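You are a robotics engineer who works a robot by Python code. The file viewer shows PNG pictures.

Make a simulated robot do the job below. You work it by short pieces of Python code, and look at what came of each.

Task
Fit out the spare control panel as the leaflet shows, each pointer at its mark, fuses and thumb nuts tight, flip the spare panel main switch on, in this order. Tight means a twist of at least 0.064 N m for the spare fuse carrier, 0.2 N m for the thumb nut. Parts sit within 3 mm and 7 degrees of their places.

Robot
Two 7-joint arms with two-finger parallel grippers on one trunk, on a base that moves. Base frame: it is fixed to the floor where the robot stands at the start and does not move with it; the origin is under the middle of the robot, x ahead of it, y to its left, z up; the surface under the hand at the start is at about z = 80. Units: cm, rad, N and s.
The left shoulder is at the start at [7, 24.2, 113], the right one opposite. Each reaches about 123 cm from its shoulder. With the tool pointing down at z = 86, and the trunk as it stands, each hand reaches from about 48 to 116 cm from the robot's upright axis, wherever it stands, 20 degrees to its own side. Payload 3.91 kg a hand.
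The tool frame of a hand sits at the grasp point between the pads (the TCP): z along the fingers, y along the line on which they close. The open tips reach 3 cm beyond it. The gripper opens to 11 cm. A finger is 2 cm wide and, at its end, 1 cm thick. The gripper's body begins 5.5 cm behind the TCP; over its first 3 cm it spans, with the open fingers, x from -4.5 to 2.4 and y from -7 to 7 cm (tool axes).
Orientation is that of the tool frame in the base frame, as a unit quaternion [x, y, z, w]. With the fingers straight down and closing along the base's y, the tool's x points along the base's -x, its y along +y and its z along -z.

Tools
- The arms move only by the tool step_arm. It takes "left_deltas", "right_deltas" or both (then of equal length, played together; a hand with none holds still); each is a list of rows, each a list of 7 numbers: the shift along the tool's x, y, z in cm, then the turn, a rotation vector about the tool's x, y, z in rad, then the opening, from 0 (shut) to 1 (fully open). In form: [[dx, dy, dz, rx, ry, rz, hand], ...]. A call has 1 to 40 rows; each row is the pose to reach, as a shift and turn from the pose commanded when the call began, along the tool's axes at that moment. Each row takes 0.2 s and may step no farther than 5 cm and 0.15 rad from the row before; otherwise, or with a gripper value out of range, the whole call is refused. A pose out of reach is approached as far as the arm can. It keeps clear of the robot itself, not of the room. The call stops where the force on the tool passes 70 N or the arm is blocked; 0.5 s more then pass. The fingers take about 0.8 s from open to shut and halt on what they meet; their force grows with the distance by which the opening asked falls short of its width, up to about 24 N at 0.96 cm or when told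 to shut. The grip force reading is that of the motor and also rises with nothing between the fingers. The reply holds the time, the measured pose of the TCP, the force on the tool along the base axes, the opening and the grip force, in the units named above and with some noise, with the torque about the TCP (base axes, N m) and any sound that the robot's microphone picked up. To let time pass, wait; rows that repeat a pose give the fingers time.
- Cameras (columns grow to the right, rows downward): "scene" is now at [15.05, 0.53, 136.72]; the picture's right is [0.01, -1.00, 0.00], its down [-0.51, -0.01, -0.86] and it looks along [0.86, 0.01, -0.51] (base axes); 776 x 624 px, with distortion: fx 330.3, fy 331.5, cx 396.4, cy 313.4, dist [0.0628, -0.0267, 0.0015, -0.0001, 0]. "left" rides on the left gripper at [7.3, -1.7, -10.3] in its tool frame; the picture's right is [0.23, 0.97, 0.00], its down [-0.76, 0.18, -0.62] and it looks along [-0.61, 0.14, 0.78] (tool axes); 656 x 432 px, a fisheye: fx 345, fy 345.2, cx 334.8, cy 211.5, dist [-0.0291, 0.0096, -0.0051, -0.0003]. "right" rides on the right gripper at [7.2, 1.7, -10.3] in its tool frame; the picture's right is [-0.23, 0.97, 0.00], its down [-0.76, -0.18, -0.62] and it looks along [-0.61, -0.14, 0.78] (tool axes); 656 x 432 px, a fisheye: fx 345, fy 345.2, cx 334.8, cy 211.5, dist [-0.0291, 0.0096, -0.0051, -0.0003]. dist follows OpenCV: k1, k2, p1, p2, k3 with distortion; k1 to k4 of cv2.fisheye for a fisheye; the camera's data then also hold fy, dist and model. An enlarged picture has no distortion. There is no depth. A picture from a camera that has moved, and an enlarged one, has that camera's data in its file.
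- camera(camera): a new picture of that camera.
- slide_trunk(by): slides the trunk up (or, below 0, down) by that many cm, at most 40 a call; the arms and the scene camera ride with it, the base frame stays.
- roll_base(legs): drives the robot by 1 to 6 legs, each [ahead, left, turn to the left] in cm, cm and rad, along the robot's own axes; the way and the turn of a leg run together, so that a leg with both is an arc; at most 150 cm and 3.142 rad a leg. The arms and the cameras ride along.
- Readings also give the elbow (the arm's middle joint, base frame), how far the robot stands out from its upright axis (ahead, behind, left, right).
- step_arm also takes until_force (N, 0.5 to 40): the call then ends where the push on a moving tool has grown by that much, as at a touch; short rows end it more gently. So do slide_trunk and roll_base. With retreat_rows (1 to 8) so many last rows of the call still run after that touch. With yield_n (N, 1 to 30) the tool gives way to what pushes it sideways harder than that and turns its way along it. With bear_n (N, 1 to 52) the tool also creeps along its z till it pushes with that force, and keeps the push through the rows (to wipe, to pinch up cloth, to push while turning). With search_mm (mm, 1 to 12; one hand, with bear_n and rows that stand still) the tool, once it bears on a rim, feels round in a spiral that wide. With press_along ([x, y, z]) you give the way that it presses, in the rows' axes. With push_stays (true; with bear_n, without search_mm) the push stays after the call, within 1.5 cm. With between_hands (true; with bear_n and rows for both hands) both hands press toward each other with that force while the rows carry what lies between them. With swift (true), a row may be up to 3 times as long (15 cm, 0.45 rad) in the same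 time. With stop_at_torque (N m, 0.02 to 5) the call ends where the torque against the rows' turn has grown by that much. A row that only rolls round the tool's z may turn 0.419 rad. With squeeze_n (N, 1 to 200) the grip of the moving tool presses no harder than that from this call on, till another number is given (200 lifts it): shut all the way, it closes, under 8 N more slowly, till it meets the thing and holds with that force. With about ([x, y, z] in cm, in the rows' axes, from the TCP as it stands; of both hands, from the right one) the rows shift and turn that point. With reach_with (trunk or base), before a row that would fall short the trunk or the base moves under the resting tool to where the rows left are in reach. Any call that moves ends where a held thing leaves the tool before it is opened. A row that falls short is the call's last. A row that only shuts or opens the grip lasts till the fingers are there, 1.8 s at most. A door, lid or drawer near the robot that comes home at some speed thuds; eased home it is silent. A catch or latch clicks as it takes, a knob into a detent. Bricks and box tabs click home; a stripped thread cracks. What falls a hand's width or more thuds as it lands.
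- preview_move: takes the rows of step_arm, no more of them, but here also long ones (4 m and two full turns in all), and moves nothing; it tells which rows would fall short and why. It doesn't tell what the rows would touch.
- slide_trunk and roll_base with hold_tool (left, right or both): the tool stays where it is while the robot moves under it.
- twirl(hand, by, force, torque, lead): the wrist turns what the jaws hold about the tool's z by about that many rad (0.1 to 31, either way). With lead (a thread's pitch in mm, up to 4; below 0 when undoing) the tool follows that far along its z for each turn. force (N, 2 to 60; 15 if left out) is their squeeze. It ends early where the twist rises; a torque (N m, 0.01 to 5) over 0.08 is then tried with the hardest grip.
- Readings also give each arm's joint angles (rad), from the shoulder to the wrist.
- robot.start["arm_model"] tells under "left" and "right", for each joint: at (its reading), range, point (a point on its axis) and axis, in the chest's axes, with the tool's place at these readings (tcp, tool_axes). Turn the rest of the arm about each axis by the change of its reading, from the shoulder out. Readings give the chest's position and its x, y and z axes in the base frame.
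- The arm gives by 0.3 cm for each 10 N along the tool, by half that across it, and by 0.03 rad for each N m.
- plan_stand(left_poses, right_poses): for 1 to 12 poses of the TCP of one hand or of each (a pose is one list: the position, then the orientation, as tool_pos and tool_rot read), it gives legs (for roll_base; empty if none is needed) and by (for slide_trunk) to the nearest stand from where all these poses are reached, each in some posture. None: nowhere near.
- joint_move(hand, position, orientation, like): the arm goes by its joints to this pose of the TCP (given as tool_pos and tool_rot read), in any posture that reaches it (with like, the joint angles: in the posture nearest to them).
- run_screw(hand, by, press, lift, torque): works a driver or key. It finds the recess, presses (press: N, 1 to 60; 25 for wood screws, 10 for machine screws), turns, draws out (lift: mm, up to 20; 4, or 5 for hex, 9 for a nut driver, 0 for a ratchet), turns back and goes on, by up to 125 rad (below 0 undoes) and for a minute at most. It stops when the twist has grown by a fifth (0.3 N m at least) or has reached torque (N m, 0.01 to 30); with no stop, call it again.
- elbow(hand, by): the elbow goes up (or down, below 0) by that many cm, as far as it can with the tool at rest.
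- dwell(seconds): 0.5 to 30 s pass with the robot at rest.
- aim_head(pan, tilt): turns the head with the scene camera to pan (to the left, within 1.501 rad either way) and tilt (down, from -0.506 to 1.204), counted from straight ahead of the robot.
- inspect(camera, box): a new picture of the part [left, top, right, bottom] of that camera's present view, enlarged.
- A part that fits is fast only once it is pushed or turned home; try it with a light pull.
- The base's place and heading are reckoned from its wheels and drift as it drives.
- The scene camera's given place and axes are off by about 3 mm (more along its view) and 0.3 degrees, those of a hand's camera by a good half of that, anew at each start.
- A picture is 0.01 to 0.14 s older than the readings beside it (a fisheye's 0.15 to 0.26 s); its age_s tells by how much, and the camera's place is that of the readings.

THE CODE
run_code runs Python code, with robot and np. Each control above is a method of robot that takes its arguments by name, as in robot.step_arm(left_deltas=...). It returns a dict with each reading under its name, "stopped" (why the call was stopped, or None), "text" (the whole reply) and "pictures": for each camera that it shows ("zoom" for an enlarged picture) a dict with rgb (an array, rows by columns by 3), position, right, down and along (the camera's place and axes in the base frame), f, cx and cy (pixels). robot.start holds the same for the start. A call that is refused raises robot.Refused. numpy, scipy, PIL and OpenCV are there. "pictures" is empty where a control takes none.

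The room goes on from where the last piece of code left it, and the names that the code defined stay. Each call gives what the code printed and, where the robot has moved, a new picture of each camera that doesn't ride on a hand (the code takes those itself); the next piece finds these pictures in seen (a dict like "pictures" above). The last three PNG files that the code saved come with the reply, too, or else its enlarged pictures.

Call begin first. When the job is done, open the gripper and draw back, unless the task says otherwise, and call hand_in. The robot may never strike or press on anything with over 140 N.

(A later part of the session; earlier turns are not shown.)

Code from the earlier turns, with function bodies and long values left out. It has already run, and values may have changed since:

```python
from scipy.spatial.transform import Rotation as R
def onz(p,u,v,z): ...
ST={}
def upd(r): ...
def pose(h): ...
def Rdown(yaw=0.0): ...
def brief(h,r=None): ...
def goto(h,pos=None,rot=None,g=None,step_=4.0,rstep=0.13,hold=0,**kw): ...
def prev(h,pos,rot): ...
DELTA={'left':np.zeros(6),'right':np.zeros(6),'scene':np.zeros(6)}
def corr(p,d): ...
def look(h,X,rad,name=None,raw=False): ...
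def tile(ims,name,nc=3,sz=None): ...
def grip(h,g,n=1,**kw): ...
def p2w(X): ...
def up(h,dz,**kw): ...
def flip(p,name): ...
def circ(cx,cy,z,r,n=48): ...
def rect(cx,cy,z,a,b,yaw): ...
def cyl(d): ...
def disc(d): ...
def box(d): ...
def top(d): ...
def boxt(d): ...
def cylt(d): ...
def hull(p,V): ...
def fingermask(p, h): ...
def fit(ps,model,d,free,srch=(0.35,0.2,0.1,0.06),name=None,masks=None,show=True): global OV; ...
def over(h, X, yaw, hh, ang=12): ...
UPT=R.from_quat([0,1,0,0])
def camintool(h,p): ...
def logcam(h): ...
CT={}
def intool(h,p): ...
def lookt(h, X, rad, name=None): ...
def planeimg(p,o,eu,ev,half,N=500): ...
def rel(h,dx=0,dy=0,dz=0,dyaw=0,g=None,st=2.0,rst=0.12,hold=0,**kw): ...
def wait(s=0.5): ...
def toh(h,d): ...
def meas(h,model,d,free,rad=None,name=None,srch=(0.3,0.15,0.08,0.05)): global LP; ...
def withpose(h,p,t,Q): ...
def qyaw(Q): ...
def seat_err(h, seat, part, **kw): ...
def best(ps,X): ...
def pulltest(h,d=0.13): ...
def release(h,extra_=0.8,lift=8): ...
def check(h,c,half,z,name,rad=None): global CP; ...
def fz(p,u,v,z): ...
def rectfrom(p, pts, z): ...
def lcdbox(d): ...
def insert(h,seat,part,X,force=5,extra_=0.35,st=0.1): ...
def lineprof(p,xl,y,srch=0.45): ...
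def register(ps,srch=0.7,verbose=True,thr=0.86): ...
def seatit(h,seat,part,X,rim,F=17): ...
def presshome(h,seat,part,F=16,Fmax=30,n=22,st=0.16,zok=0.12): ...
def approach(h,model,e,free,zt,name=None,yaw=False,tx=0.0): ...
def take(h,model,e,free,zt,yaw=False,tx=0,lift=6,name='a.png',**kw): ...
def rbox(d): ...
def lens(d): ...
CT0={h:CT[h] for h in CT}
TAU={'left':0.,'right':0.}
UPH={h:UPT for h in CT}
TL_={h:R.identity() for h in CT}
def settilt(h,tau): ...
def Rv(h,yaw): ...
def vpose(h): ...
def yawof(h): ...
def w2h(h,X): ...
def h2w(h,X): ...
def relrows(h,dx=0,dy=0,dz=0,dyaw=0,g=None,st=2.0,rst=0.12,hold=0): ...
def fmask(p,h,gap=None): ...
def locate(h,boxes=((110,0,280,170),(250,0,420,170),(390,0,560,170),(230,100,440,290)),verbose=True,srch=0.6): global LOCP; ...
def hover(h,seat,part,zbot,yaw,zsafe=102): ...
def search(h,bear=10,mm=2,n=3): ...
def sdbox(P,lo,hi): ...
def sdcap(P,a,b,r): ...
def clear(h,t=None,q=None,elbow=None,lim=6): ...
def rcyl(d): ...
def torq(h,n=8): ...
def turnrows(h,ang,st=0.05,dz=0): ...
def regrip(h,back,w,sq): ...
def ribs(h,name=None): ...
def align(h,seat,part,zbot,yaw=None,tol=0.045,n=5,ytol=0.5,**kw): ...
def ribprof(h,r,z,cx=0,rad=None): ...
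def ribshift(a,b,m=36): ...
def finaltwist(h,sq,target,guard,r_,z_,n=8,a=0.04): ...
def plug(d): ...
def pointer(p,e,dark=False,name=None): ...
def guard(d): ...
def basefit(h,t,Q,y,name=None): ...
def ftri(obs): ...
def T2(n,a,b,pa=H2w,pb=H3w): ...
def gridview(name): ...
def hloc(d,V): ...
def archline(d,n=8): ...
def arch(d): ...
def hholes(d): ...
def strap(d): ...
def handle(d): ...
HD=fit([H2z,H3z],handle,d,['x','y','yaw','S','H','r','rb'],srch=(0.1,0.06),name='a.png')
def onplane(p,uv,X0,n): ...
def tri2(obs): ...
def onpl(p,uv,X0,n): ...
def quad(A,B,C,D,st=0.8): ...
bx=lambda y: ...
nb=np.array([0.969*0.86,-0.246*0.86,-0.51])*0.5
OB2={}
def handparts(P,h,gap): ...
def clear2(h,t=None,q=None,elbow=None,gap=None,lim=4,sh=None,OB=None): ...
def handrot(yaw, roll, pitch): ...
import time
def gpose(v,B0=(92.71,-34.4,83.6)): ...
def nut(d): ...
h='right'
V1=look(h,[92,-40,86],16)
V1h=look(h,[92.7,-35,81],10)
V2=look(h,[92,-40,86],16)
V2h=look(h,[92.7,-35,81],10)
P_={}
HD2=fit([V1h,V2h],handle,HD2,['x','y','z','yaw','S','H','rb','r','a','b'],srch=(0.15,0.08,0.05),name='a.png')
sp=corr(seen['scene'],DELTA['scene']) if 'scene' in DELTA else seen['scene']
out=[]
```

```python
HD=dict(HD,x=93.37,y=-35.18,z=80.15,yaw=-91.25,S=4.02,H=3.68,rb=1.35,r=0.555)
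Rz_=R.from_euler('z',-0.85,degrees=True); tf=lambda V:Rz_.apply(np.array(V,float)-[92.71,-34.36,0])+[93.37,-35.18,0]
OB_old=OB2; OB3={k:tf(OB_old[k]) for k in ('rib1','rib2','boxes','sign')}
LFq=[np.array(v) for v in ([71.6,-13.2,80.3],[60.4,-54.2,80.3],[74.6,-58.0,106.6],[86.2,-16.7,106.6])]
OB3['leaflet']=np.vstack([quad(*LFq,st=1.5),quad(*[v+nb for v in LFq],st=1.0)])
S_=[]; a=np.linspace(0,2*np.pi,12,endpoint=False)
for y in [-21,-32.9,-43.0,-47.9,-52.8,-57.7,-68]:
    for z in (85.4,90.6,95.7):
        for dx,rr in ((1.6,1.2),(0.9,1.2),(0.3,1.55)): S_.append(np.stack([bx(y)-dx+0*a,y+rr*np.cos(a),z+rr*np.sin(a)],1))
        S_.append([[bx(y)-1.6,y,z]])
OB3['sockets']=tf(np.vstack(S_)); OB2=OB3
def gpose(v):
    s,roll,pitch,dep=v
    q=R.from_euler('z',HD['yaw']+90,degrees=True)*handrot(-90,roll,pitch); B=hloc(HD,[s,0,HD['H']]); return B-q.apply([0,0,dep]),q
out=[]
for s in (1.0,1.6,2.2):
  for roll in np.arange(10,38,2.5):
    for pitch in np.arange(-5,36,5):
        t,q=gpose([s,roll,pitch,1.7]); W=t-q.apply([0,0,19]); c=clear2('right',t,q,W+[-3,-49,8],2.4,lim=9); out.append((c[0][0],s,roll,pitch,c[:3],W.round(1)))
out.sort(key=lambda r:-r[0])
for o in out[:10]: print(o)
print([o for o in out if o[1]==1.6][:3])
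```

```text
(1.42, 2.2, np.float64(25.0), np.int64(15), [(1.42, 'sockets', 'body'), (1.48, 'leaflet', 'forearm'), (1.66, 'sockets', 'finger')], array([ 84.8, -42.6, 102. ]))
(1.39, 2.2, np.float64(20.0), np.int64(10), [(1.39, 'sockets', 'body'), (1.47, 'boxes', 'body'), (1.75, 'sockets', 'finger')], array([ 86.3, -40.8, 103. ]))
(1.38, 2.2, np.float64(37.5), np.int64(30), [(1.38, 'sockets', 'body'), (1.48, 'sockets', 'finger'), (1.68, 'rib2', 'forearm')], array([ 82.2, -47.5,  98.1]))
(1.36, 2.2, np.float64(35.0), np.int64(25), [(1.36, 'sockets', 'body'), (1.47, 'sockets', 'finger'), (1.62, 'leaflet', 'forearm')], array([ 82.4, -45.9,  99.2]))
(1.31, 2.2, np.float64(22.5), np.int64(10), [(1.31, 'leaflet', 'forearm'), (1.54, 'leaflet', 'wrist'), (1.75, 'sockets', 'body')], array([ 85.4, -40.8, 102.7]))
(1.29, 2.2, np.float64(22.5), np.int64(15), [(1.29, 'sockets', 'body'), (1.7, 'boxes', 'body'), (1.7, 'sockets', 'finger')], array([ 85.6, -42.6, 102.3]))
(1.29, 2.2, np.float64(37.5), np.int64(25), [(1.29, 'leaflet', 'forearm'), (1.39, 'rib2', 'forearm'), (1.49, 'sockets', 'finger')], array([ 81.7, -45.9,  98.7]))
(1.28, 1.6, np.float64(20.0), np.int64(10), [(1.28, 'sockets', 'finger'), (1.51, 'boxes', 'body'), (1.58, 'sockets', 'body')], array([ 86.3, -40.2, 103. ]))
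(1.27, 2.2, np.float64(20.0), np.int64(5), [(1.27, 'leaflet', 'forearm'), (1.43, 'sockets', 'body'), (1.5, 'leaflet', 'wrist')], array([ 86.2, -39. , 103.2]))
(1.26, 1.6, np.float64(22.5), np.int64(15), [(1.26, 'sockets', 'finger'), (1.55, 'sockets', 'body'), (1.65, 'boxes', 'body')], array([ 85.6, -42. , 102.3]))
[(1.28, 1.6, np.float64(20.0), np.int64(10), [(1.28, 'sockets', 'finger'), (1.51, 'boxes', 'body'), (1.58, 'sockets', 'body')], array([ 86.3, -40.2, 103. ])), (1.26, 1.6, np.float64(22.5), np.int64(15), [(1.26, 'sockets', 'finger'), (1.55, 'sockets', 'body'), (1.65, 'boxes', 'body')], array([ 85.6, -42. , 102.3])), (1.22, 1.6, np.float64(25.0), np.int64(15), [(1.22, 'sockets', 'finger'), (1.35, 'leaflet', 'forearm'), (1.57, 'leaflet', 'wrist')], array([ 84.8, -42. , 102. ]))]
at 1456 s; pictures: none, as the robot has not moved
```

```python
def ppose(dz,dx,dy,roll,pitch=10):
    t,q=gpose([2.2,roll,pitch,1.7]); return t+[dx,dy,dz],q
def pclr(dz,dx,dy,roll,pitch=10,gap=2.6):
    t,q=ppose(dz,dx,dy,roll,pitch); W=t-q.apply([0,0,19]); c=clear2('right',t,q,W+[-3,-49,8],gap,lim=9); return c[0] if c else (9,'','')
t0=time.time()
for dz in (1,2,3,4.5,6,9,12,15,18,21,24):
    o=[]
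    for dx in (0,-0.75,-1.5,-2.5,-3.5):
        for roll in (21,17,13,8,3):
            for dy in (0,-0.8):
                if dz<2.5 and (dx or dy): continue
                o.append((pclr(dz,dx,dy,roll),dx,dy,roll))
    o.sort(key=lambda r:-r[0][0]); print(dz,o[0],o[1],'fixed',pclr(dz,0,0,21))
print(time.time()-t0)
```

```text
1 ((1.16, 'leaflet', 'forearm'), 0, 0, 21) ((1.02, 'boxes', 'body'), 0, 0, 17) fixed (1.16, 'leaflet', 'forearm')
2 ((1.04, 'boxes', 'body'), 0, 0, 17) ((0.84, 'leaflet', 'forearm'), 0, 0, 21) fixed (0.84, 'leaflet', 'forearm')
3 ((1.85, 'leaflet', 'forearm'), -3.5, -0.8, 8) ((1.63, 'leaflet', 'forearm'), -3.5, 0, 8) fixed (0.67, 'leaflet', 'forearm')
4.5 ((1.94, 'leaflet', 'forearm'), -3.5, 0, 8) ((1.75, 'sockets', 'body'), -3.5, -0.8, 8) fixed (0.74, 'leaflet', 'forearm')
6 ((2.47, 'sockets', 'body'), -3.5, 0, 8) ((2.01, 'sockets', 'body'), -3.5, -0.8, 8) fixed (1.17, 'leaflet', 'forearm')
9 ((2.69, 'leaflet', 'body'), -2.5, -0.8, 13) ((2.69, 'boxes', 'body'), -3.5, 0, 3) fixed (1.56, 'boxes', 'body')
12 ((2.6, 'leaflet', 'body'), -2.5, -0.8, 8) ((2.57, 'leaflet', 'body'), -3.5, -0.8, 3) fixed (1.34, 'sockets', 'finger')
15 ((3.55, 'leaflet', 'body'), -2.5, -0.8, 3) ((3.37, 'boxes', 'finger'), -1.5, -0.8, 8) fixed (1.9, 'boxes', 'finger')
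18 ((4.39, 'leaflet', 'body'), -2.5, -0.8, 3) ((4.22, 'leaflet', 'body'), -2.5, 0, 3) fixed (1.9, 'boxes', 'finger')
21 ((5.77, 'leaflet', 'finger'), -3.5, -0.8, 3) ((5.54, 'leaflet', 'finger'), -3.5, 0, 3) fixed (3.74, 'boxes', 'finger')
24 ((6.98, 'leaflet', 'finger'), -2.5, -0.8, 8) ((6.87, 'leaflet', 'finger'), -2.5, -0.8, 13) fixed (5.03, 'sign', 'finger')
1.8333134651184082
at 1456 s; pictures: none, as the robot has not moved
```

```python
settilt('left',42)
print(prev('left',[94,-6,104],Rv('left',-95))['text'])
goto('left',[88,0,114],Rv('left',-70)); goto('left',[94,-6,104],Rv('left',-95),until_force=8); wait(); brief('left'); print(ST['left_elbow'],clear2('left',lim=8),clear('left',lim=8))
h='right'
goto(h,[90,-38,114],Rdown(-45),g=2.8/11); t,q=ppose(26,-2.5,0,8); print(prev(h,t,q)['text']); goto(h,t,q,until_force=6); wait(); brief(h); print(ST['right_elbow'],ST['right_joint angles'],clear2(h,lim=8))
def obs(name,rad=17):
    p=look('left',[89,-37,95],rad); flip(p,name); return p
obs('a.png',22)
t,q=ppose(0,0,0,21); print(prev(h,t,q)['text'])
```

```text
every row is in reach
every row is in reach
left pos [ 93.81  -5.81 103.95] yaw -95.3 zax [-0.061 -0.665 -0.744] F [-0.1 -0.5 -0.4] T [ 0.    0.   -0.01] gap 10.95 gf 0.2 stop None
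[47.06, 23.37, 120.47] [(7.41, 'boxes', 'finger')] []
every row is in reach
every row is in reach
right pos [ 90.71 -37.65 111.41] yaw -90.2 zax [ 0.138  0.172 -0.975] F [ 0.1 -0.2 -0.1] T [0.02 0.03 0.  ] gap 2.86 gf 0.2 stop None
[82.19, -90.11, 121.14] [1.449, 0.342, -1.367, 1.901, -1.772, 1.581, -0.023] [(7.37, 'leaflet', 'finger'), (7.66, 'sign', 'finger'), (7.82, 'sign', 'body')]
every row is in reach
every row is in reach
at 1470 s; pictures: scene, a.png
```

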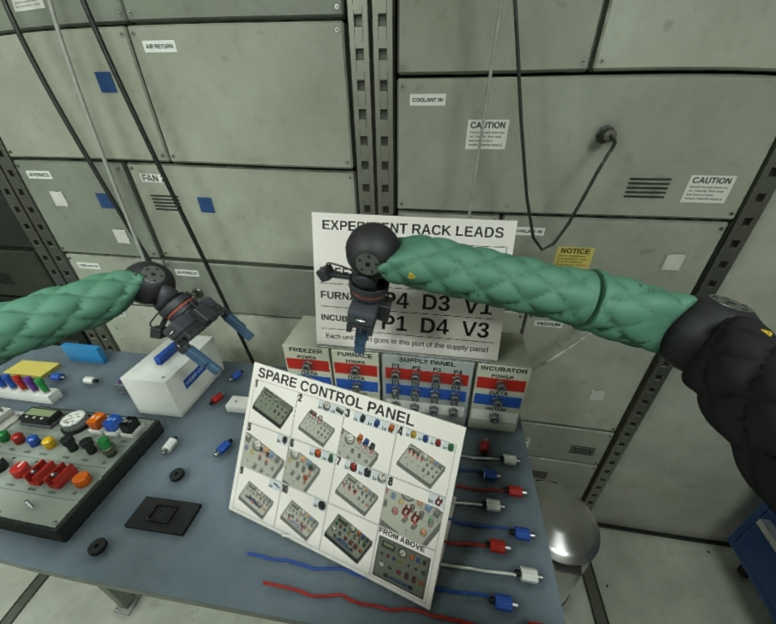

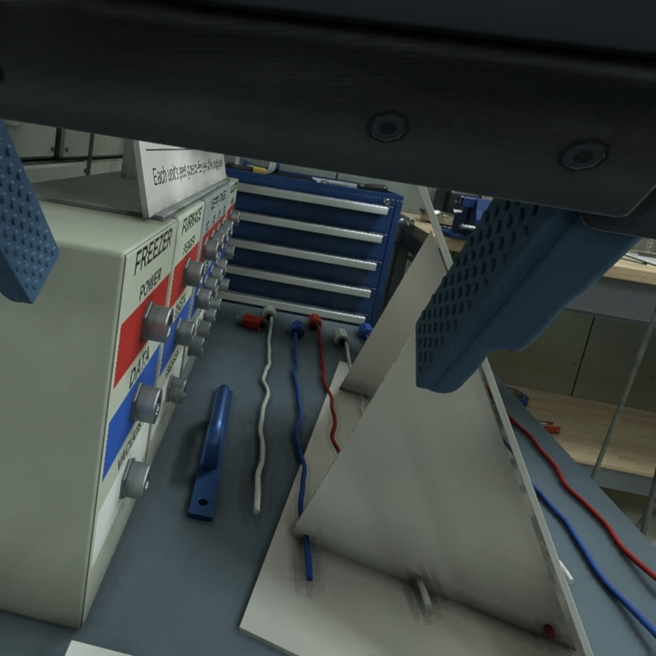

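```python
settilt('left',54); goto('left',[94,-7,105],Rv('left',-97),until_force=8); wait(); print(ST['left_elbow'],clear('left',lim=8))
for dz in (21,17,13,10):
    t,q=ppose(dz,-2.6,0,8); r=goto(h,t,q,step_=1.0,until_force=4); wait(); c=clear2(h,lim=5); print(dz,pose(h)[0],ST['right_elbow'],c)
    if r['stopped'] or (c and c[0][0]<1.2): break
obs('a.png',19)
```

```text
[47.25, 23.39, 119.39] []
21 [ 90.46 -37.92 106.62] [81.45, -90.81, 118.16] []
17 [ 90.42 -37.52 102.58] [81.24, -90.77, 115.92] [(2.77, 'leaflet', 'body'), (4.48, 'boxes', 'finger')]
13 [ 90.44 -37.67  98.36] [80.59, -90.78, 114.0] [(2.31, 'leaflet', 'body'), (3.38, 'sockets', 'finger'), (3.73, 'boxes', 'body'), (4.41, 'boxes', 'finger'), (4.62, 'sign', 'body'), (4.93, 'leaflet', 'flange')]
10 [ 90.47 -37.76  95.62] [80.33, -90.93, 112.5] [(2.38, 'boxes', 'body'), (2.39, 'leaflet', 'body'), (3.35, 'sockets', 'finger'), (3.93, 'sign', 'body'), (4.37, 'boxes', 'finger'), (4.78, 'leaflet', 'flange')]
at 1482 s; pictures: scene, a.png
```

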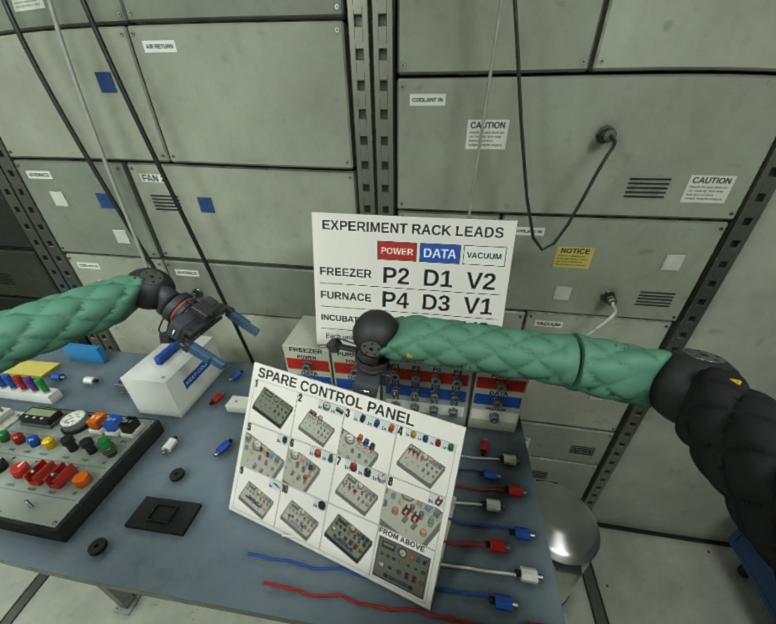

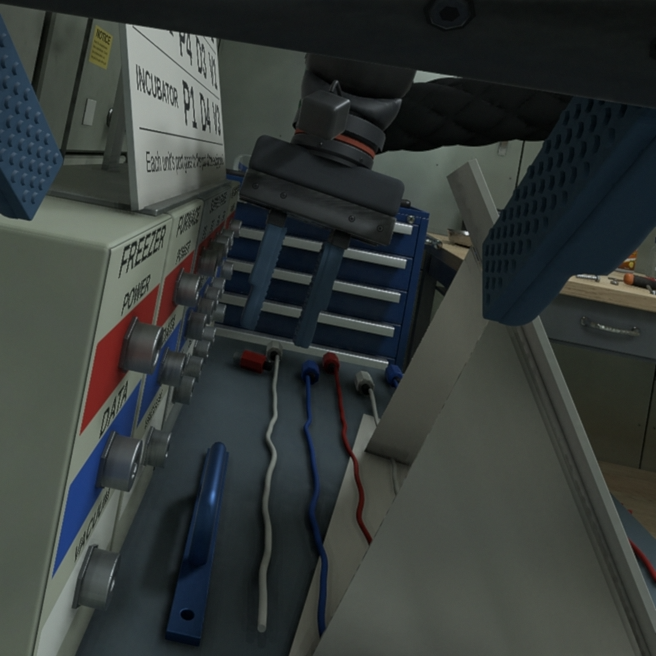

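```python
def setframe(h,q,yaw):
    # virtual upright frame for any lean: q is the tool's orientation when the frame stands at this yaw
    U=R.from_euler('z',-yaw,degrees=True)*q; T=U*UPT.inv(); TAU[h]=99; TL_[h]=T; UPH[h]=U; CT[h]=(T.apply(CT0[h][0]),T*CT0[h][1])
for w in ((7,-3.2,0,8),(4.5,-3.2,0,8),(3.2,-2.4,0,12)):
    t,q=ppose(*w); r=goto(h,t,q,step_=0.8,rstep=0.03,until_force=4); wait(); c=clear2(h,lim=3.5); print(w,pose(h)[0],ST['right_elbow'],c)
    if r['stopped'] or (c and c[0][0]<1.1): break
obs('a.png',19)
setframe(h,q,HD['yaw']); e=toh(h,HD); print(e)
p=lookt(h,[e['x']+1,e['y'],e['z']+2],7.5); flip(p,'b.png')
flip(robot.camera(camera=h)['pictures'][h],'c.png')
```

```text
(7, -3.2, 0, 8) [ 89.95 -37.67  92.3 ] [79.79, -90.61, 110.78] [(2.67, 'sockets', 'body'), (2.92, 'boxes', 'body'), (3.26, 'leaflet', 'forearm')]
(4.5, -3.2, 0, 8) [ 89.78 -37.42  90.16] [79.17, -90.55, 109.86] [(2.1, 'leaflet', 'forearm'), (2.18, 'sockets', 'body'), (2.4, 'leaflet', 'wrist'), (3.13, 'boxes', 'body')]
(3.2, -2.4, 0, 12) [ 90.64 -37.93  88.61] [79.14, -91.04, 109.33] [(1.58, 'leaflet', 'forearm'), (1.58, 'sockets', 'body'), (1.87, 'leaflet', 'wrist'), (2.6, 'boxes', 'body'), (3.28, 'sockets', 'finger')]
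{'x': np.float64(-2.8044552957565303), 'y': np.float64(2.716972080402948), 'z': np.float64(-8.44630648321584), 'a': 18.93237914716699, 'b': 1.7721452091014374, 'h': 0.44425557836331303, 'yaw': np.float64(-0.13765260517075717), 'rh': 0.35069119863059234, 'S': 4.02, 'H': 3.68, 'rb': 1.35, 'r': 0.555}
at 1488 s; pictures: scene, a.png, b.png, c.png
```

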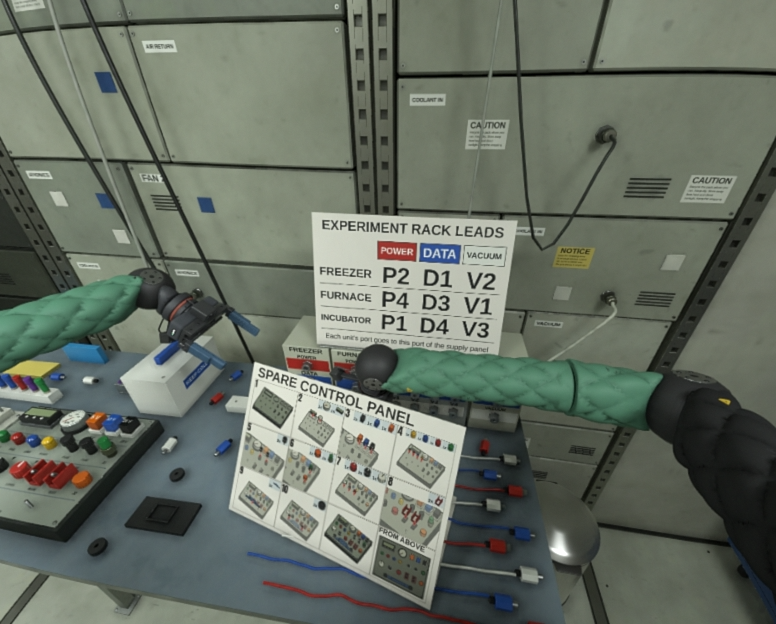

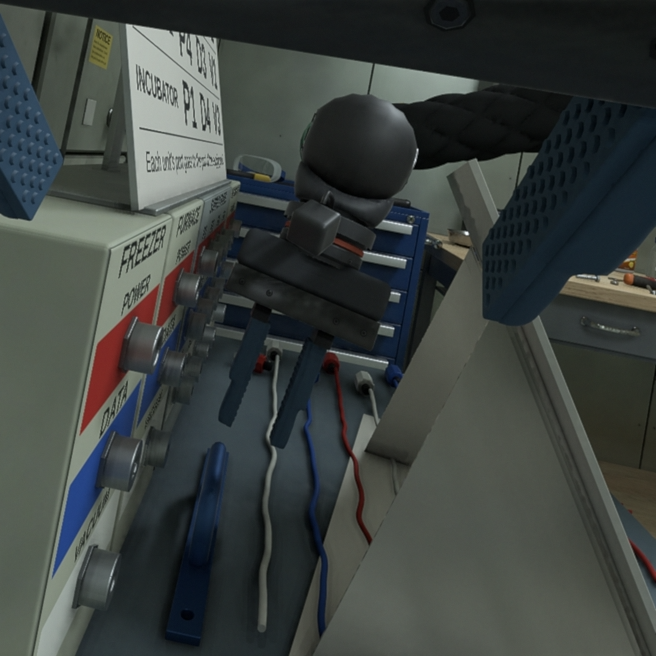

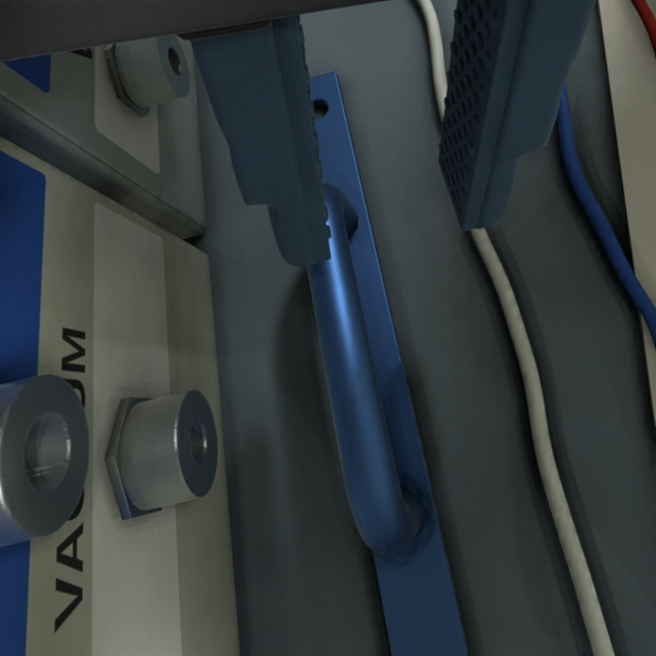

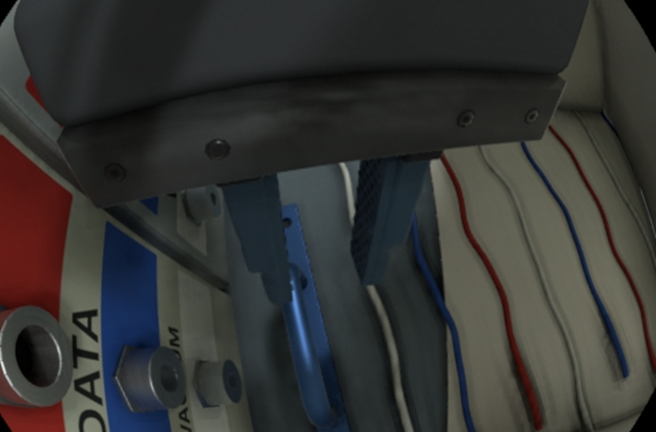

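```python
ee=fit(p,handle,e,['x','y','z','yaw'],srch=(0.4,0.25,0.12,0.06),masks=[fmask(p,h)],name='b.png')
Xh=h2w(h,[ee['x'],ee['y'],ee['z']]); print(Xh,ee['yaw']+yawof(h))
dH=Xh-[HD['x'],HD['y'],HD['z']]; print(dH)
if np.linalg.norm(dH)<0.6:
    for w in ((2.4,-1.2,0,16.5),(2.1,0,0,21)):
        t,q=ppose(*w); r=goto(h,t+dH*[0.7,0.5,0],q,step_=0.5,rstep=0.02,until_force=3); wait(); c=clear2(h,lim=2.5); print(w,pose(h)[0],ST['right_elbow'],c)
        if r['stopped']: break
    obs('a.png',17)
    setframe(h,q,HD['yaw']); e=toh(h,dict(HD,x=Xh[0],y=Xh[1],z=Xh[2])); p=lookt(h,[e['x']+1,e['y'],e['z']+2.5],6.5)
    ee=fit(p,handle,e,['x','y','z','yaw'],srch=(0.3,0.2,0.12,0.06),masks=[fmask(p,h)],name='c.png')
```

```text
fit {'x': -2.826, 'y': 2.558, 'z': -8.373, 'a': 18.932, 'b': 1.772, 'h': 0.444, 'yaw': 0.041, 'rh': 0.351, 'S': 4.02, 'H': 3.68, 'rb': 1.35, 'r': 0.555} n 237 med 0.014 inl 0.92
[ 93.212 -35.156  80.225] -91.07180040594184
[-0.158  0.024  0.075]
(2.4, -1.2, 0, 16.5) [ 91.56 -37.56  87.68] [79.28, -90.73, 109.02] [(0.87, 'leaflet', 'forearm'), (1.14, 'leaflet', 'wrist'), (1.69, 'sockets', 'body'), (2.09, 'sockets', 'finger'), (2.26, 'boxes', 'body')]
(2.1, 0, 0, 21) [ 92.57 -37.59  87.64] [78.97, -90.85, 109.25] [(0.62, 'leaflet', 'forearm'), (0.88, 'leaflet', 'wrist'), (1.43, 'sockets', 'finger'), (1.47, 'sockets', 'body'), (1.7, 'boxes', 'body'), (1.91, 'boxes', 'finger')]
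fit {'x': -2.613, 'y': 0.581, 'z': -7.429, 'a': 18.932, 'b': 1.772, 'h': 0.444, 'yaw': 0.013, 'rh': 0.351, 'S': 4.02, 'H': 3.68, 'rb': 1.35, 'r': 0.555} n 303 med 0.001 inl 0.90
at 1492 s; pictures: scene, b.png, a.png, c.png
```

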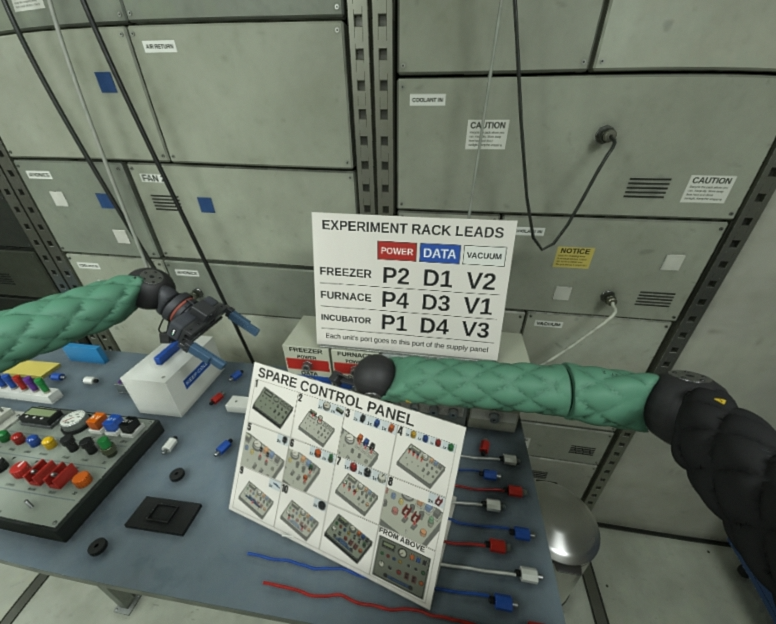

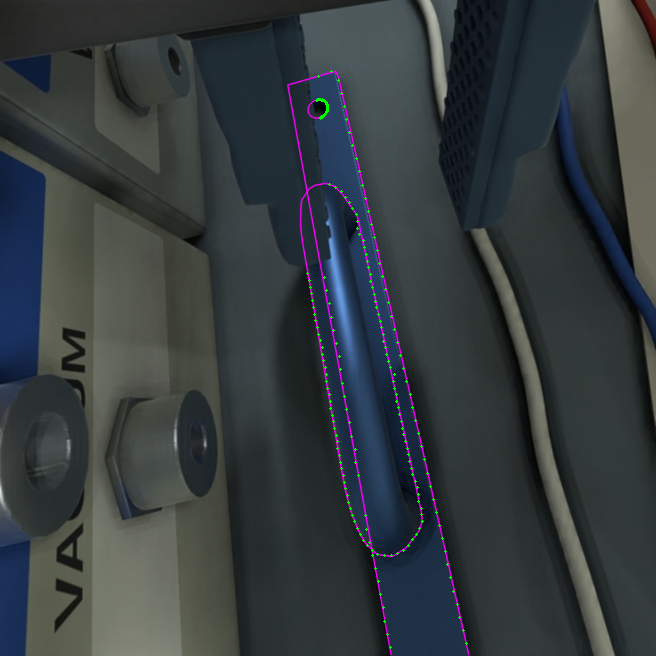

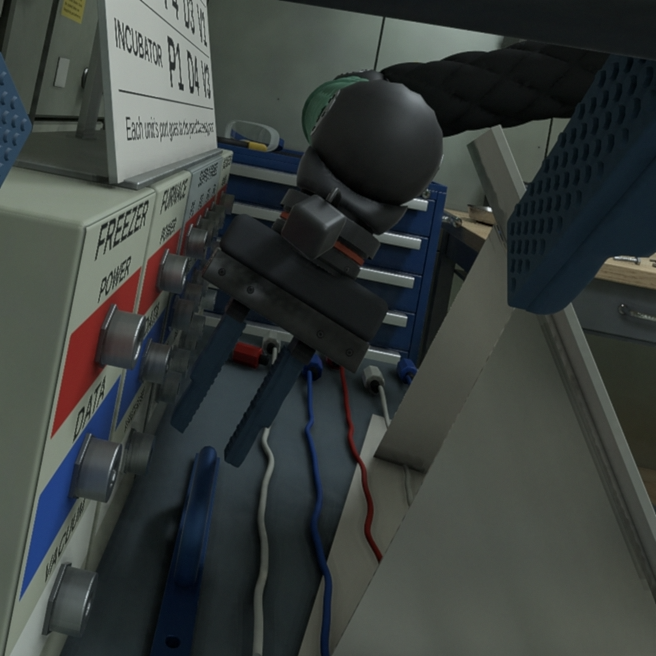

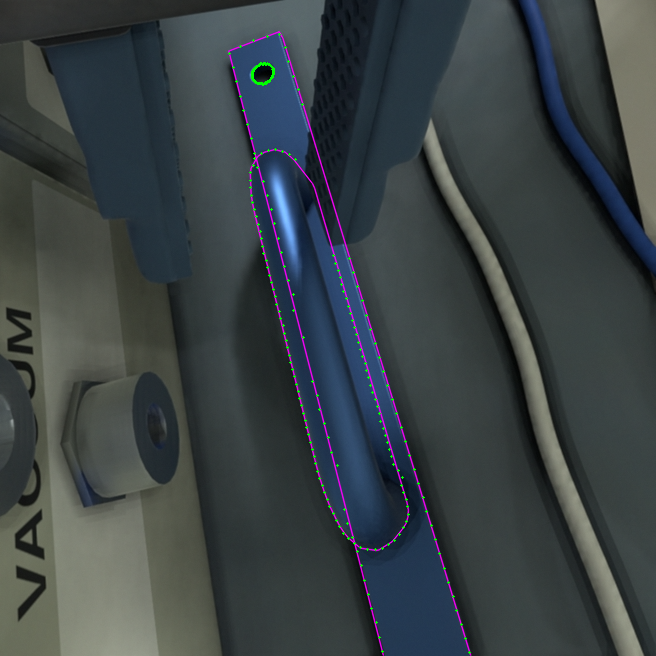

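```python
r=rel(h,dz=-2.2,st=0.3,until_force=3); wait(); brief(h); print(clear2(h,lim=2.5))
e=dict(ee,z=ee['z']+2.2); p=lookt(h,[e['x']+1,e['y'],e['z']+2.5],6.5)
ee=fit(p,handle,e,['x','y','z','yaw'],srch=(0.3,0.2,0.12,0.06),masks=[fmask(p,h)],name='c.png')
bar=TL_[h].inv().apply([0,ee['y'],ee['z']+ee['H']]); print('bar in hand',bar)
if not r['stopped'] and abs(bar[1])<0.2:
    grip(h,0.0); wait(); brief(h)
    p=lookt(h,[e['x']+1,e['y'],e['z']+2.5],6.5); ee=fit(p,handle,ee,['x','y','z','yaw'],srch=(0.2,0.12,0.06),masks=[fmask(p,h)],name='b.png')
obs('a.png',17)
```

```text
right pos [ 92.49 -37.69  85.35] yaw -91.1 zax [ 0.356  0.166 -0.919] F [-0.2 -0.1  0.7] T [-0.01 -0.01 -0.05] gap 2.86 gf 0.1 stop None
[(1.46, 'leaflet', 'forearm'), (1.69, 'leaflet', 'wrist'), (1.7, 'sockets', 'body'), (1.8, 'sockets', 'finger'), (1.82, 'boxes', 'body'), (2.04, 'boxes', 'finger')]
fit {'x': -2.588, 'y': 0.612, 'z': -5.222, 'a': 18.932, 'b': 1.772, 'h': 0.444, 'yaw': 0.011, 'rh': 0.351, 'S': 4.02, 'H': 3.68, 'rb': 1.35, 'r': 0.555} n 306 med 0.001 inl 0.87
bar in hand [ 0.288  0.019 -1.634]
right pos [ 92.5  -37.72  85.38] yaw -91.1 zax [ 0.356  0.166 -0.919] F [-0.4  0.3  0.1] T [ 0.    0.01 -0.03] gap 1.15 gf 24.3 stop None
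fit {'x': -2.617, 'y': 0.641, 'z': -5.223, 'a': 18.932, 'b': 1.772, 'h': 0.444, 'yaw': 0.32, 'rh': 0.351, 'S': 4.02, 'H': 3.68, 'rb': 1.35, 'r': 0.555} n 196 med 0.013 inl 0.89
at 1496 s; pictures: scene, c.png, b.png, a.png
```

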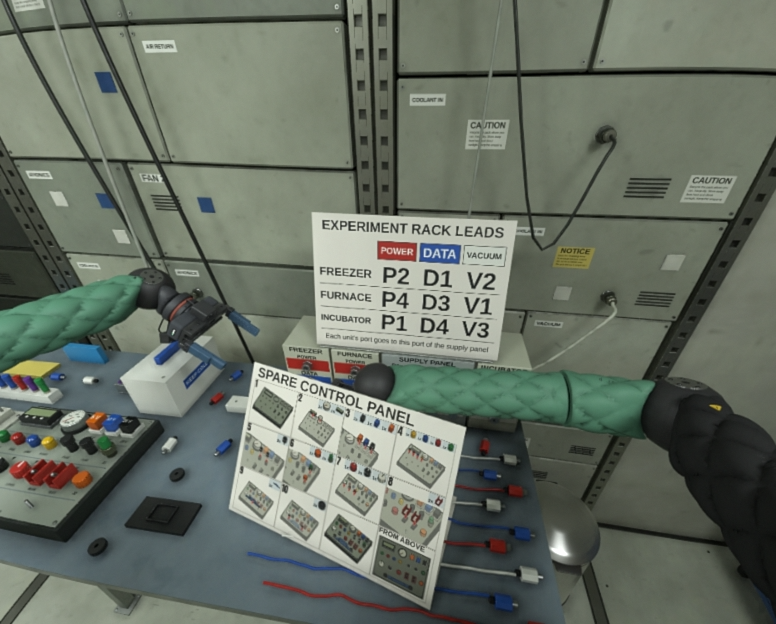

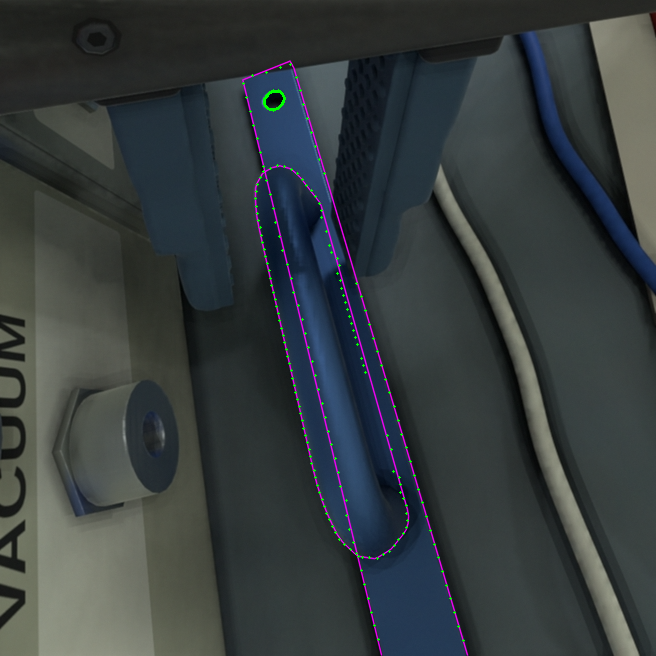

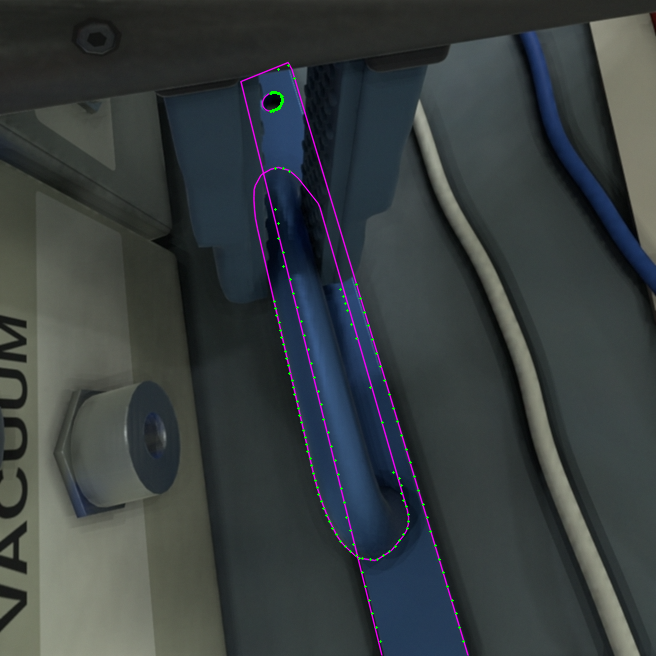

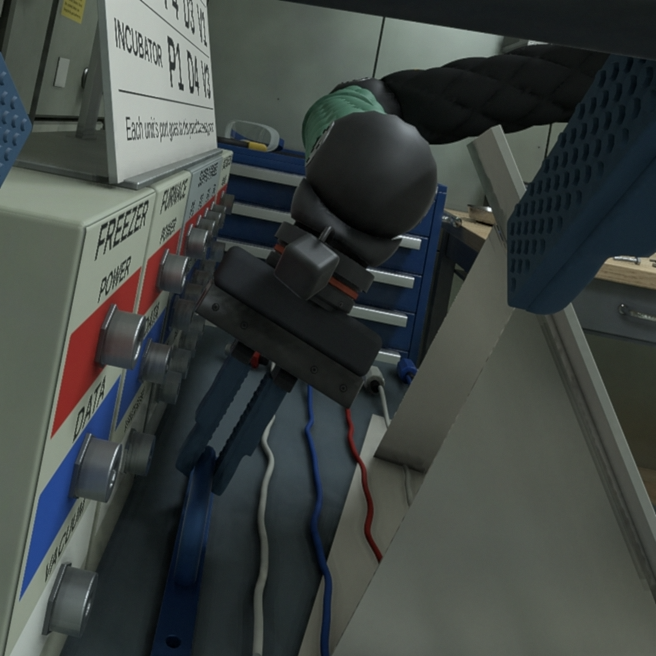

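```python
QH=ppose(0,0,0,21)[1]; HE=ee
for w in ((1.0,0,0,20),(2.2,-0.9,0,16.5),(3.2,-2.3,0,11.5),(4.5,-3.1,0,8),(7,-3.1,0,8),(10,-2.6,0,8)):
    t,q=ppose(*w); r=goto(h,t+dH*[0.5,0.5,0],q,step_=0.6,rstep=0.025,until_force=5); wait(); c=clear2(h,lim=2.5); print(w,pose(h)[0],ST['right_mean force'],ST['right_finger_gap'],c[:3])
    if r['stopped'] or (c and c[0][0]<0.6): break
p=lookt(h,[e['x']+1,e['y'],e['z']+2.5],6.5); ee=fit(p,handle,HE,['x','y','z','yaw'],srch=(0.2,0.12,0.06),masks=[fmask(p,h)],name='b.png')
obs('a.png',17)
```

```text
(1.0, 0, 0, 20) [ 92.74 -37.53  86.33] [0.05, -0.06, -0.88] 1.15 [(1.27, 'leaflet', 'forearm'), (1.49, 'sockets', 'body'), (1.51, 'leaflet', 'wrist')]
(2.2, -0.9, 0, 16.5) [ 91.81 -37.76  87.81] [0.26, -0.2, -0.83] 1.15 [(1.24, 'leaflet', 'forearm'), (1.33, 'sockets', 'body'), (1.51, 'leaflet', 'wrist')]
(3.2, -2.3, 0, 11.5) [ 90.72 -37.54  88.58] [-0.07, 0.17, -0.67] 1.15 [(1.62, 'leaflet', 'forearm'), (1.73, 'sockets', 'body'), (1.92, 'leaflet', 'wrist')]
(4.5, -3.1, 0, 8) [ 89.87 -37.76  89.95] [0.48, -0.24, -0.51] 1.15 [(1.93, 'sockets', 'body'), (2.13, 'leaflet', 'forearm'), (2.43, 'leaflet', 'wrist')]
(7, -3.1, 0, 8) [ 89.85 -37.54  92.48] [-0.43, -0.19, -0.71] 1.15 []
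(10, -2.6, 0, 8) [ 90.46 -37.77  95.48] [0.05, -0.03, -0.7] 1.15 [(2.39, 'boxes', 'body'), (2.44, 'leaflet', 'body')]
fit {'x': -2.629, 'y': 0.702, 'z': -5.43, 'a': 18.932, 'b': 1.772, 'h': 0.444, 'yaw': 1.096, 'rh': 0.351, 'S': 4.02, 'H': 3.68, 'rb': 1.35, 'r': 0.555} n 192 med 0.016 inl 0.71
at 1507 s; pictures: scene, b.png, a.png
```

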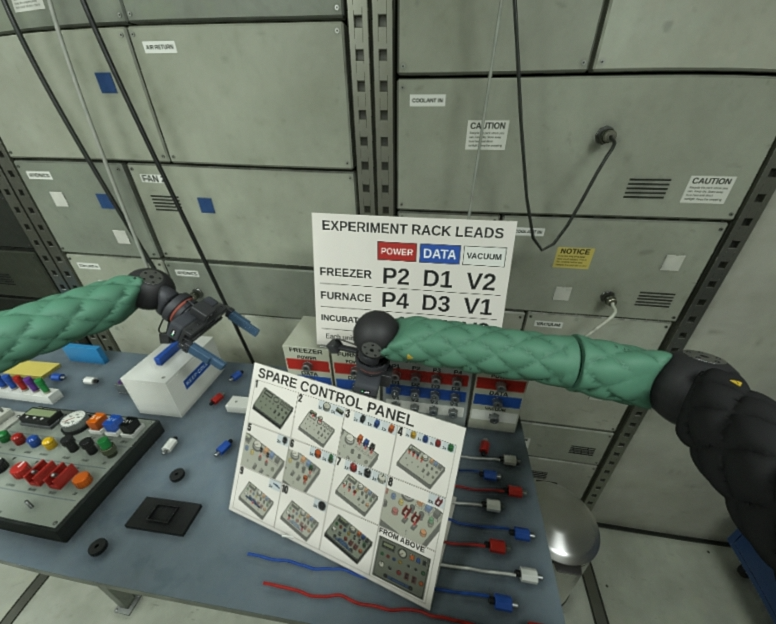

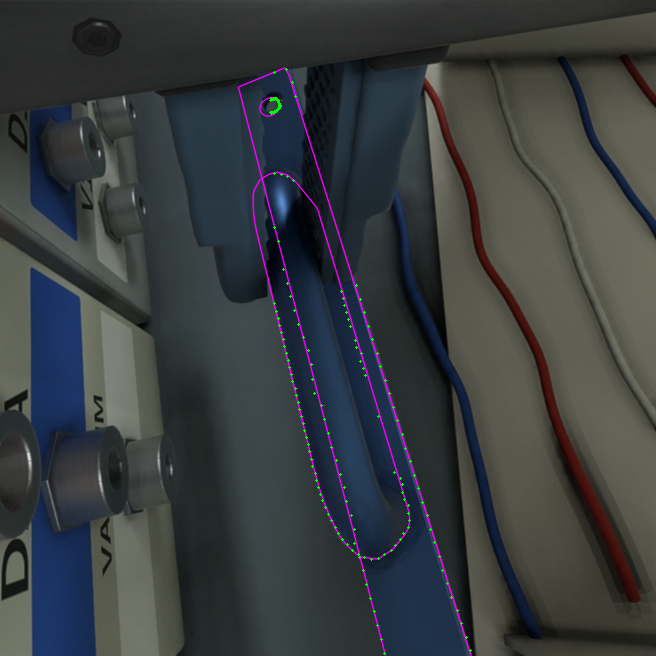

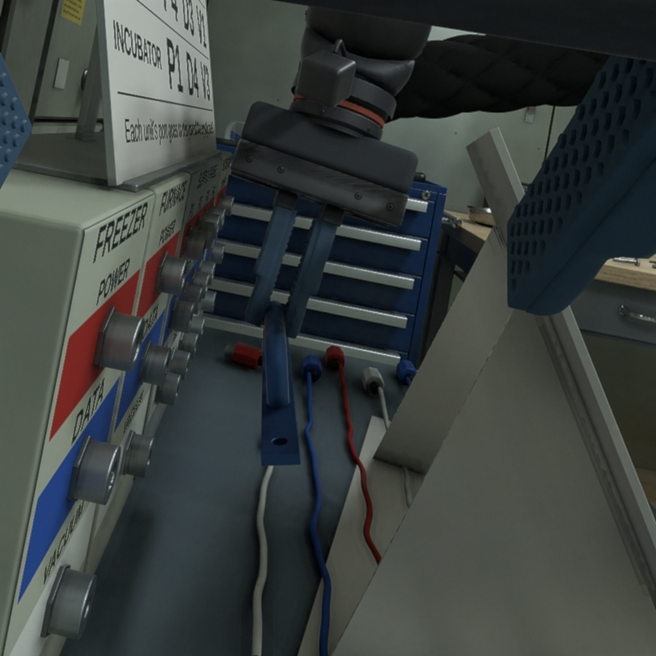

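```python
for w in ((16,-2.4,0,8),(22,-2.2,0,8),(31,-2.2,0,10)):
    t,q=ppose(*w); r=goto(h,t,q,step_=1.2,rstep=0.025,until_force=5); wait(); c=clear2(h,lim=2.5); print(w,pose(h)[0],ST['right_mean force'],ST['right_finger_gap'],c[:3])
    if r['stopped'] or (c and c[0][0]<0.6): break
def hrot(d): return R.from_euler('ZYX',[d['yaw'],d.get('pitch',0),d.get('roll',0)],degrees=True)
def hloc(d,V): return hrot(d).apply(V)+[d['x'],d['y'],d['z']]
def strap(d): return [hloc(d,np.array([[i*d['a']/2,j*d['b']/2,k*d['h']] for i in(-1,1) for j in(-1,1) for k in(0,1)]))]+hholes(d)
F6=['x','y','z','yaw','pitch','roll']
p=lookt(h,[HE['x']+1,HE['y'],HE['z']+2.5],6.5); ee=fit(p,handle,dict(ee,pitch=0,roll=0),F6,srch=(0.3,0.2,0.12,0.06),masks=[fmask(p,h)],name='b.png')
settilt('left',60); goto('left',[90,-5,117],Rv('left',-97),until_force=8); wait()
t,Q=vpose(h); p2=look('left',t+Q.apply([ee['x'],ee['y'],ee['z']+2]),8); flip(p2,'a.png')
```

```text
(16, -2.4, 0, 8) [ 90.59 -37.7  101.63] [-0.07, -0.24, -0.87] 1.15 []
(22, -2.2, 0, 8) [ 90.93 -37.63 107.4 ] [0.09, 0.02, -0.93] 1.15 []
(31, -2.2, 0, 10) [ 90.93 -37.72 116.55] [-0.35, 0.29, -0.5] 1.15 []
fit {'x': -2.592, 'y': 0.659, 'z': -5.467, 'a': 18.932, 'b': 1.772, 'h': 0.444, 'yaw': 0.313, 'rh': 0.351, 'S': 4.02, 'H': 3.68, 'rb': 1.35, 'r': 0.555, 'pitch': -1.423, 'roll': -0.275} n 195 med 0.003 inl 0.88
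at 1524 s; pictures: scene, b.png, a.png
```

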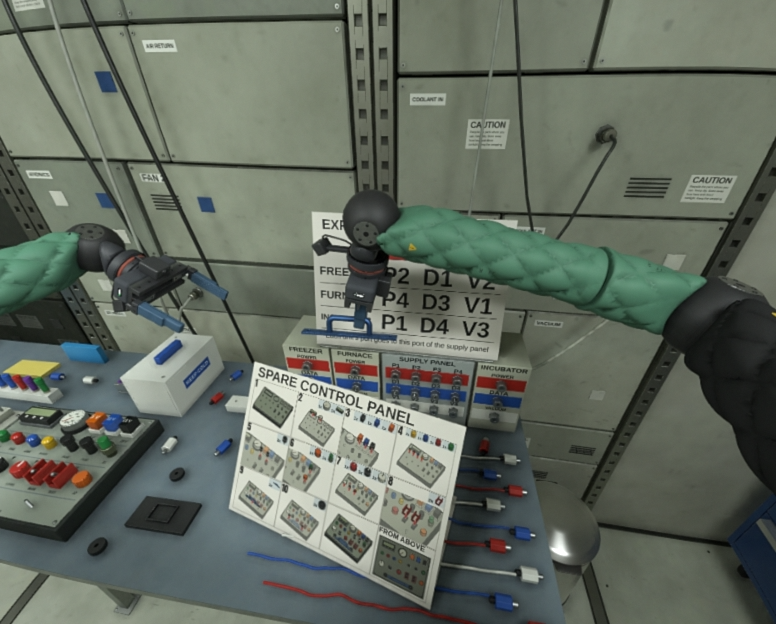

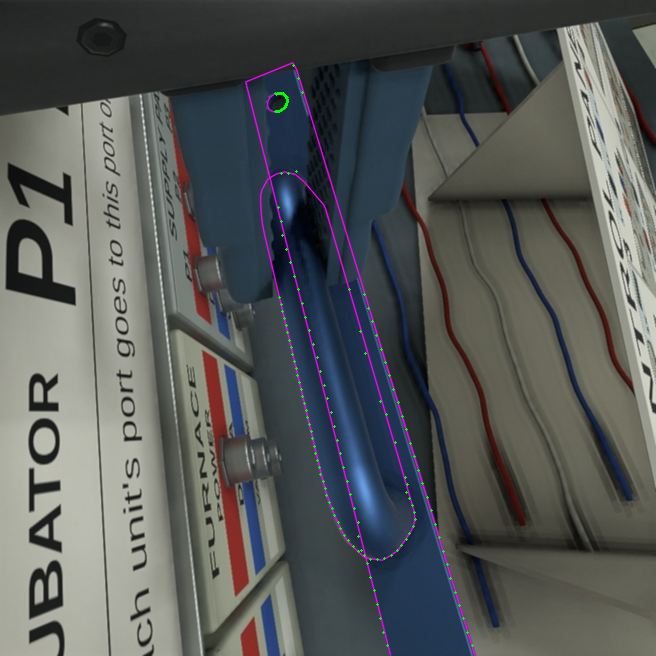

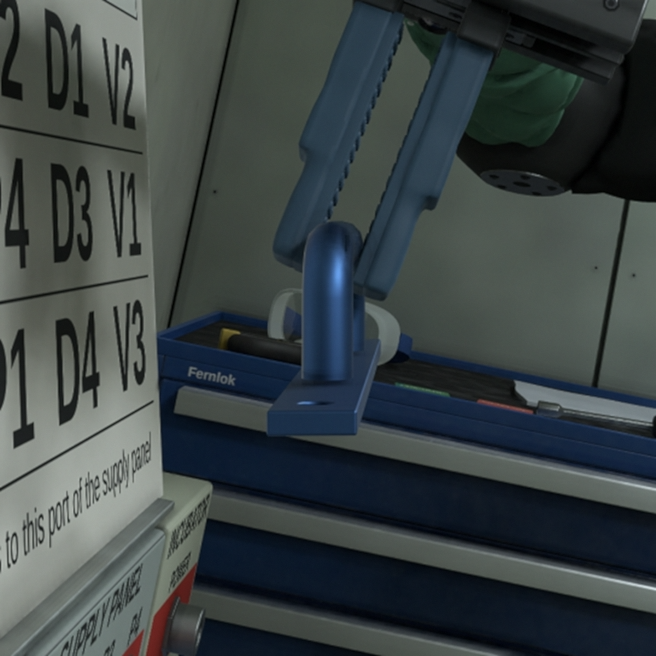

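```python
HE=ee
settilt('left',0); goto('left',[80,-2,120],Rdown(-45)); goto('left',[69,-22,120],Rdown(0)); wait(); brief('left')
goto(h,[80,-60,120],QH,step_=3); goto(h,[74,-80,119],QH,step_=3); wait(); brief(h); print(ST['right_elbow'],ST['stands out'])
r=robot.roll_base(legs=[[-12,0,-0.005],[0,72,0]]); upd(r); print(r['stopped'],ST['robot x, y, heading'],ST['stands out'])
upd(robot.aim_head(pan=-0.25,tilt=0.8)); wait(); brief(h); print(ST['right_elbow'])
p=lookt(h,[HE['x']+1,HE['y'],HE['z']+2.5],6.5); ee=fit(p,handle,HE,F6,srch=(0.3,0.2,0.12,0.06),masks=[fmask(p,h)],name='b.png')
```

```text
left pos [ 69.11 -22.2  120.  ] yaw -0.0 zax [-0.002 -0.002 -1.   ] F [0.6 0.  0.1] T [ 0.02 -0.01 -0.01] gap 10.95 gf 0.2 stop None
  >> ['right hand out of reach, approached as far as the arm can: row 7 (row 7: joint 4 at its end (1 is at the shoulder); short by 2.0 cm and 0.0 rad)']
right pos [ 75.19 -76.77 119.27] yaw -91.6 zax [ 0.355  0.164 -0.92 ] F [-0.2  0.5 -1.2] T [-0.05  0.    0.  ] gap 1.15 gf 24.0 stop None
[51.39, -125.51, 124.8] [55.4, 27.0, 82.6, 82.5]
None [10.56, 19.51, 0.002] [55.3, 27.0, 82.7, 82.4]
right pos [ 62.68  -5.9  119.31] yaw -91.6 zax [ 0.36   0.164 -0.918] F [-0.3 -0.1 -0.1] T [0.02 0.   0.  ] gap 1.14 gf 24.5 stop None
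[38.59, -54.93, 124.59]
fit {'x': -2.586, 'y': 0.713, 'z': -5.568, 'a': 18.932, 'b': 1.772, 'h': 0.444, 'yaw': 0.346, 'rh': 0.351, 'S': 4.02, 'H': 3.68, 'rb': 1.35, 'r': 0.555, 'pitch': -1.599, 'roll': -0.21} n 196 med 0.009 inl 0.78
at 1543 s; pictures: scene, b.png
```

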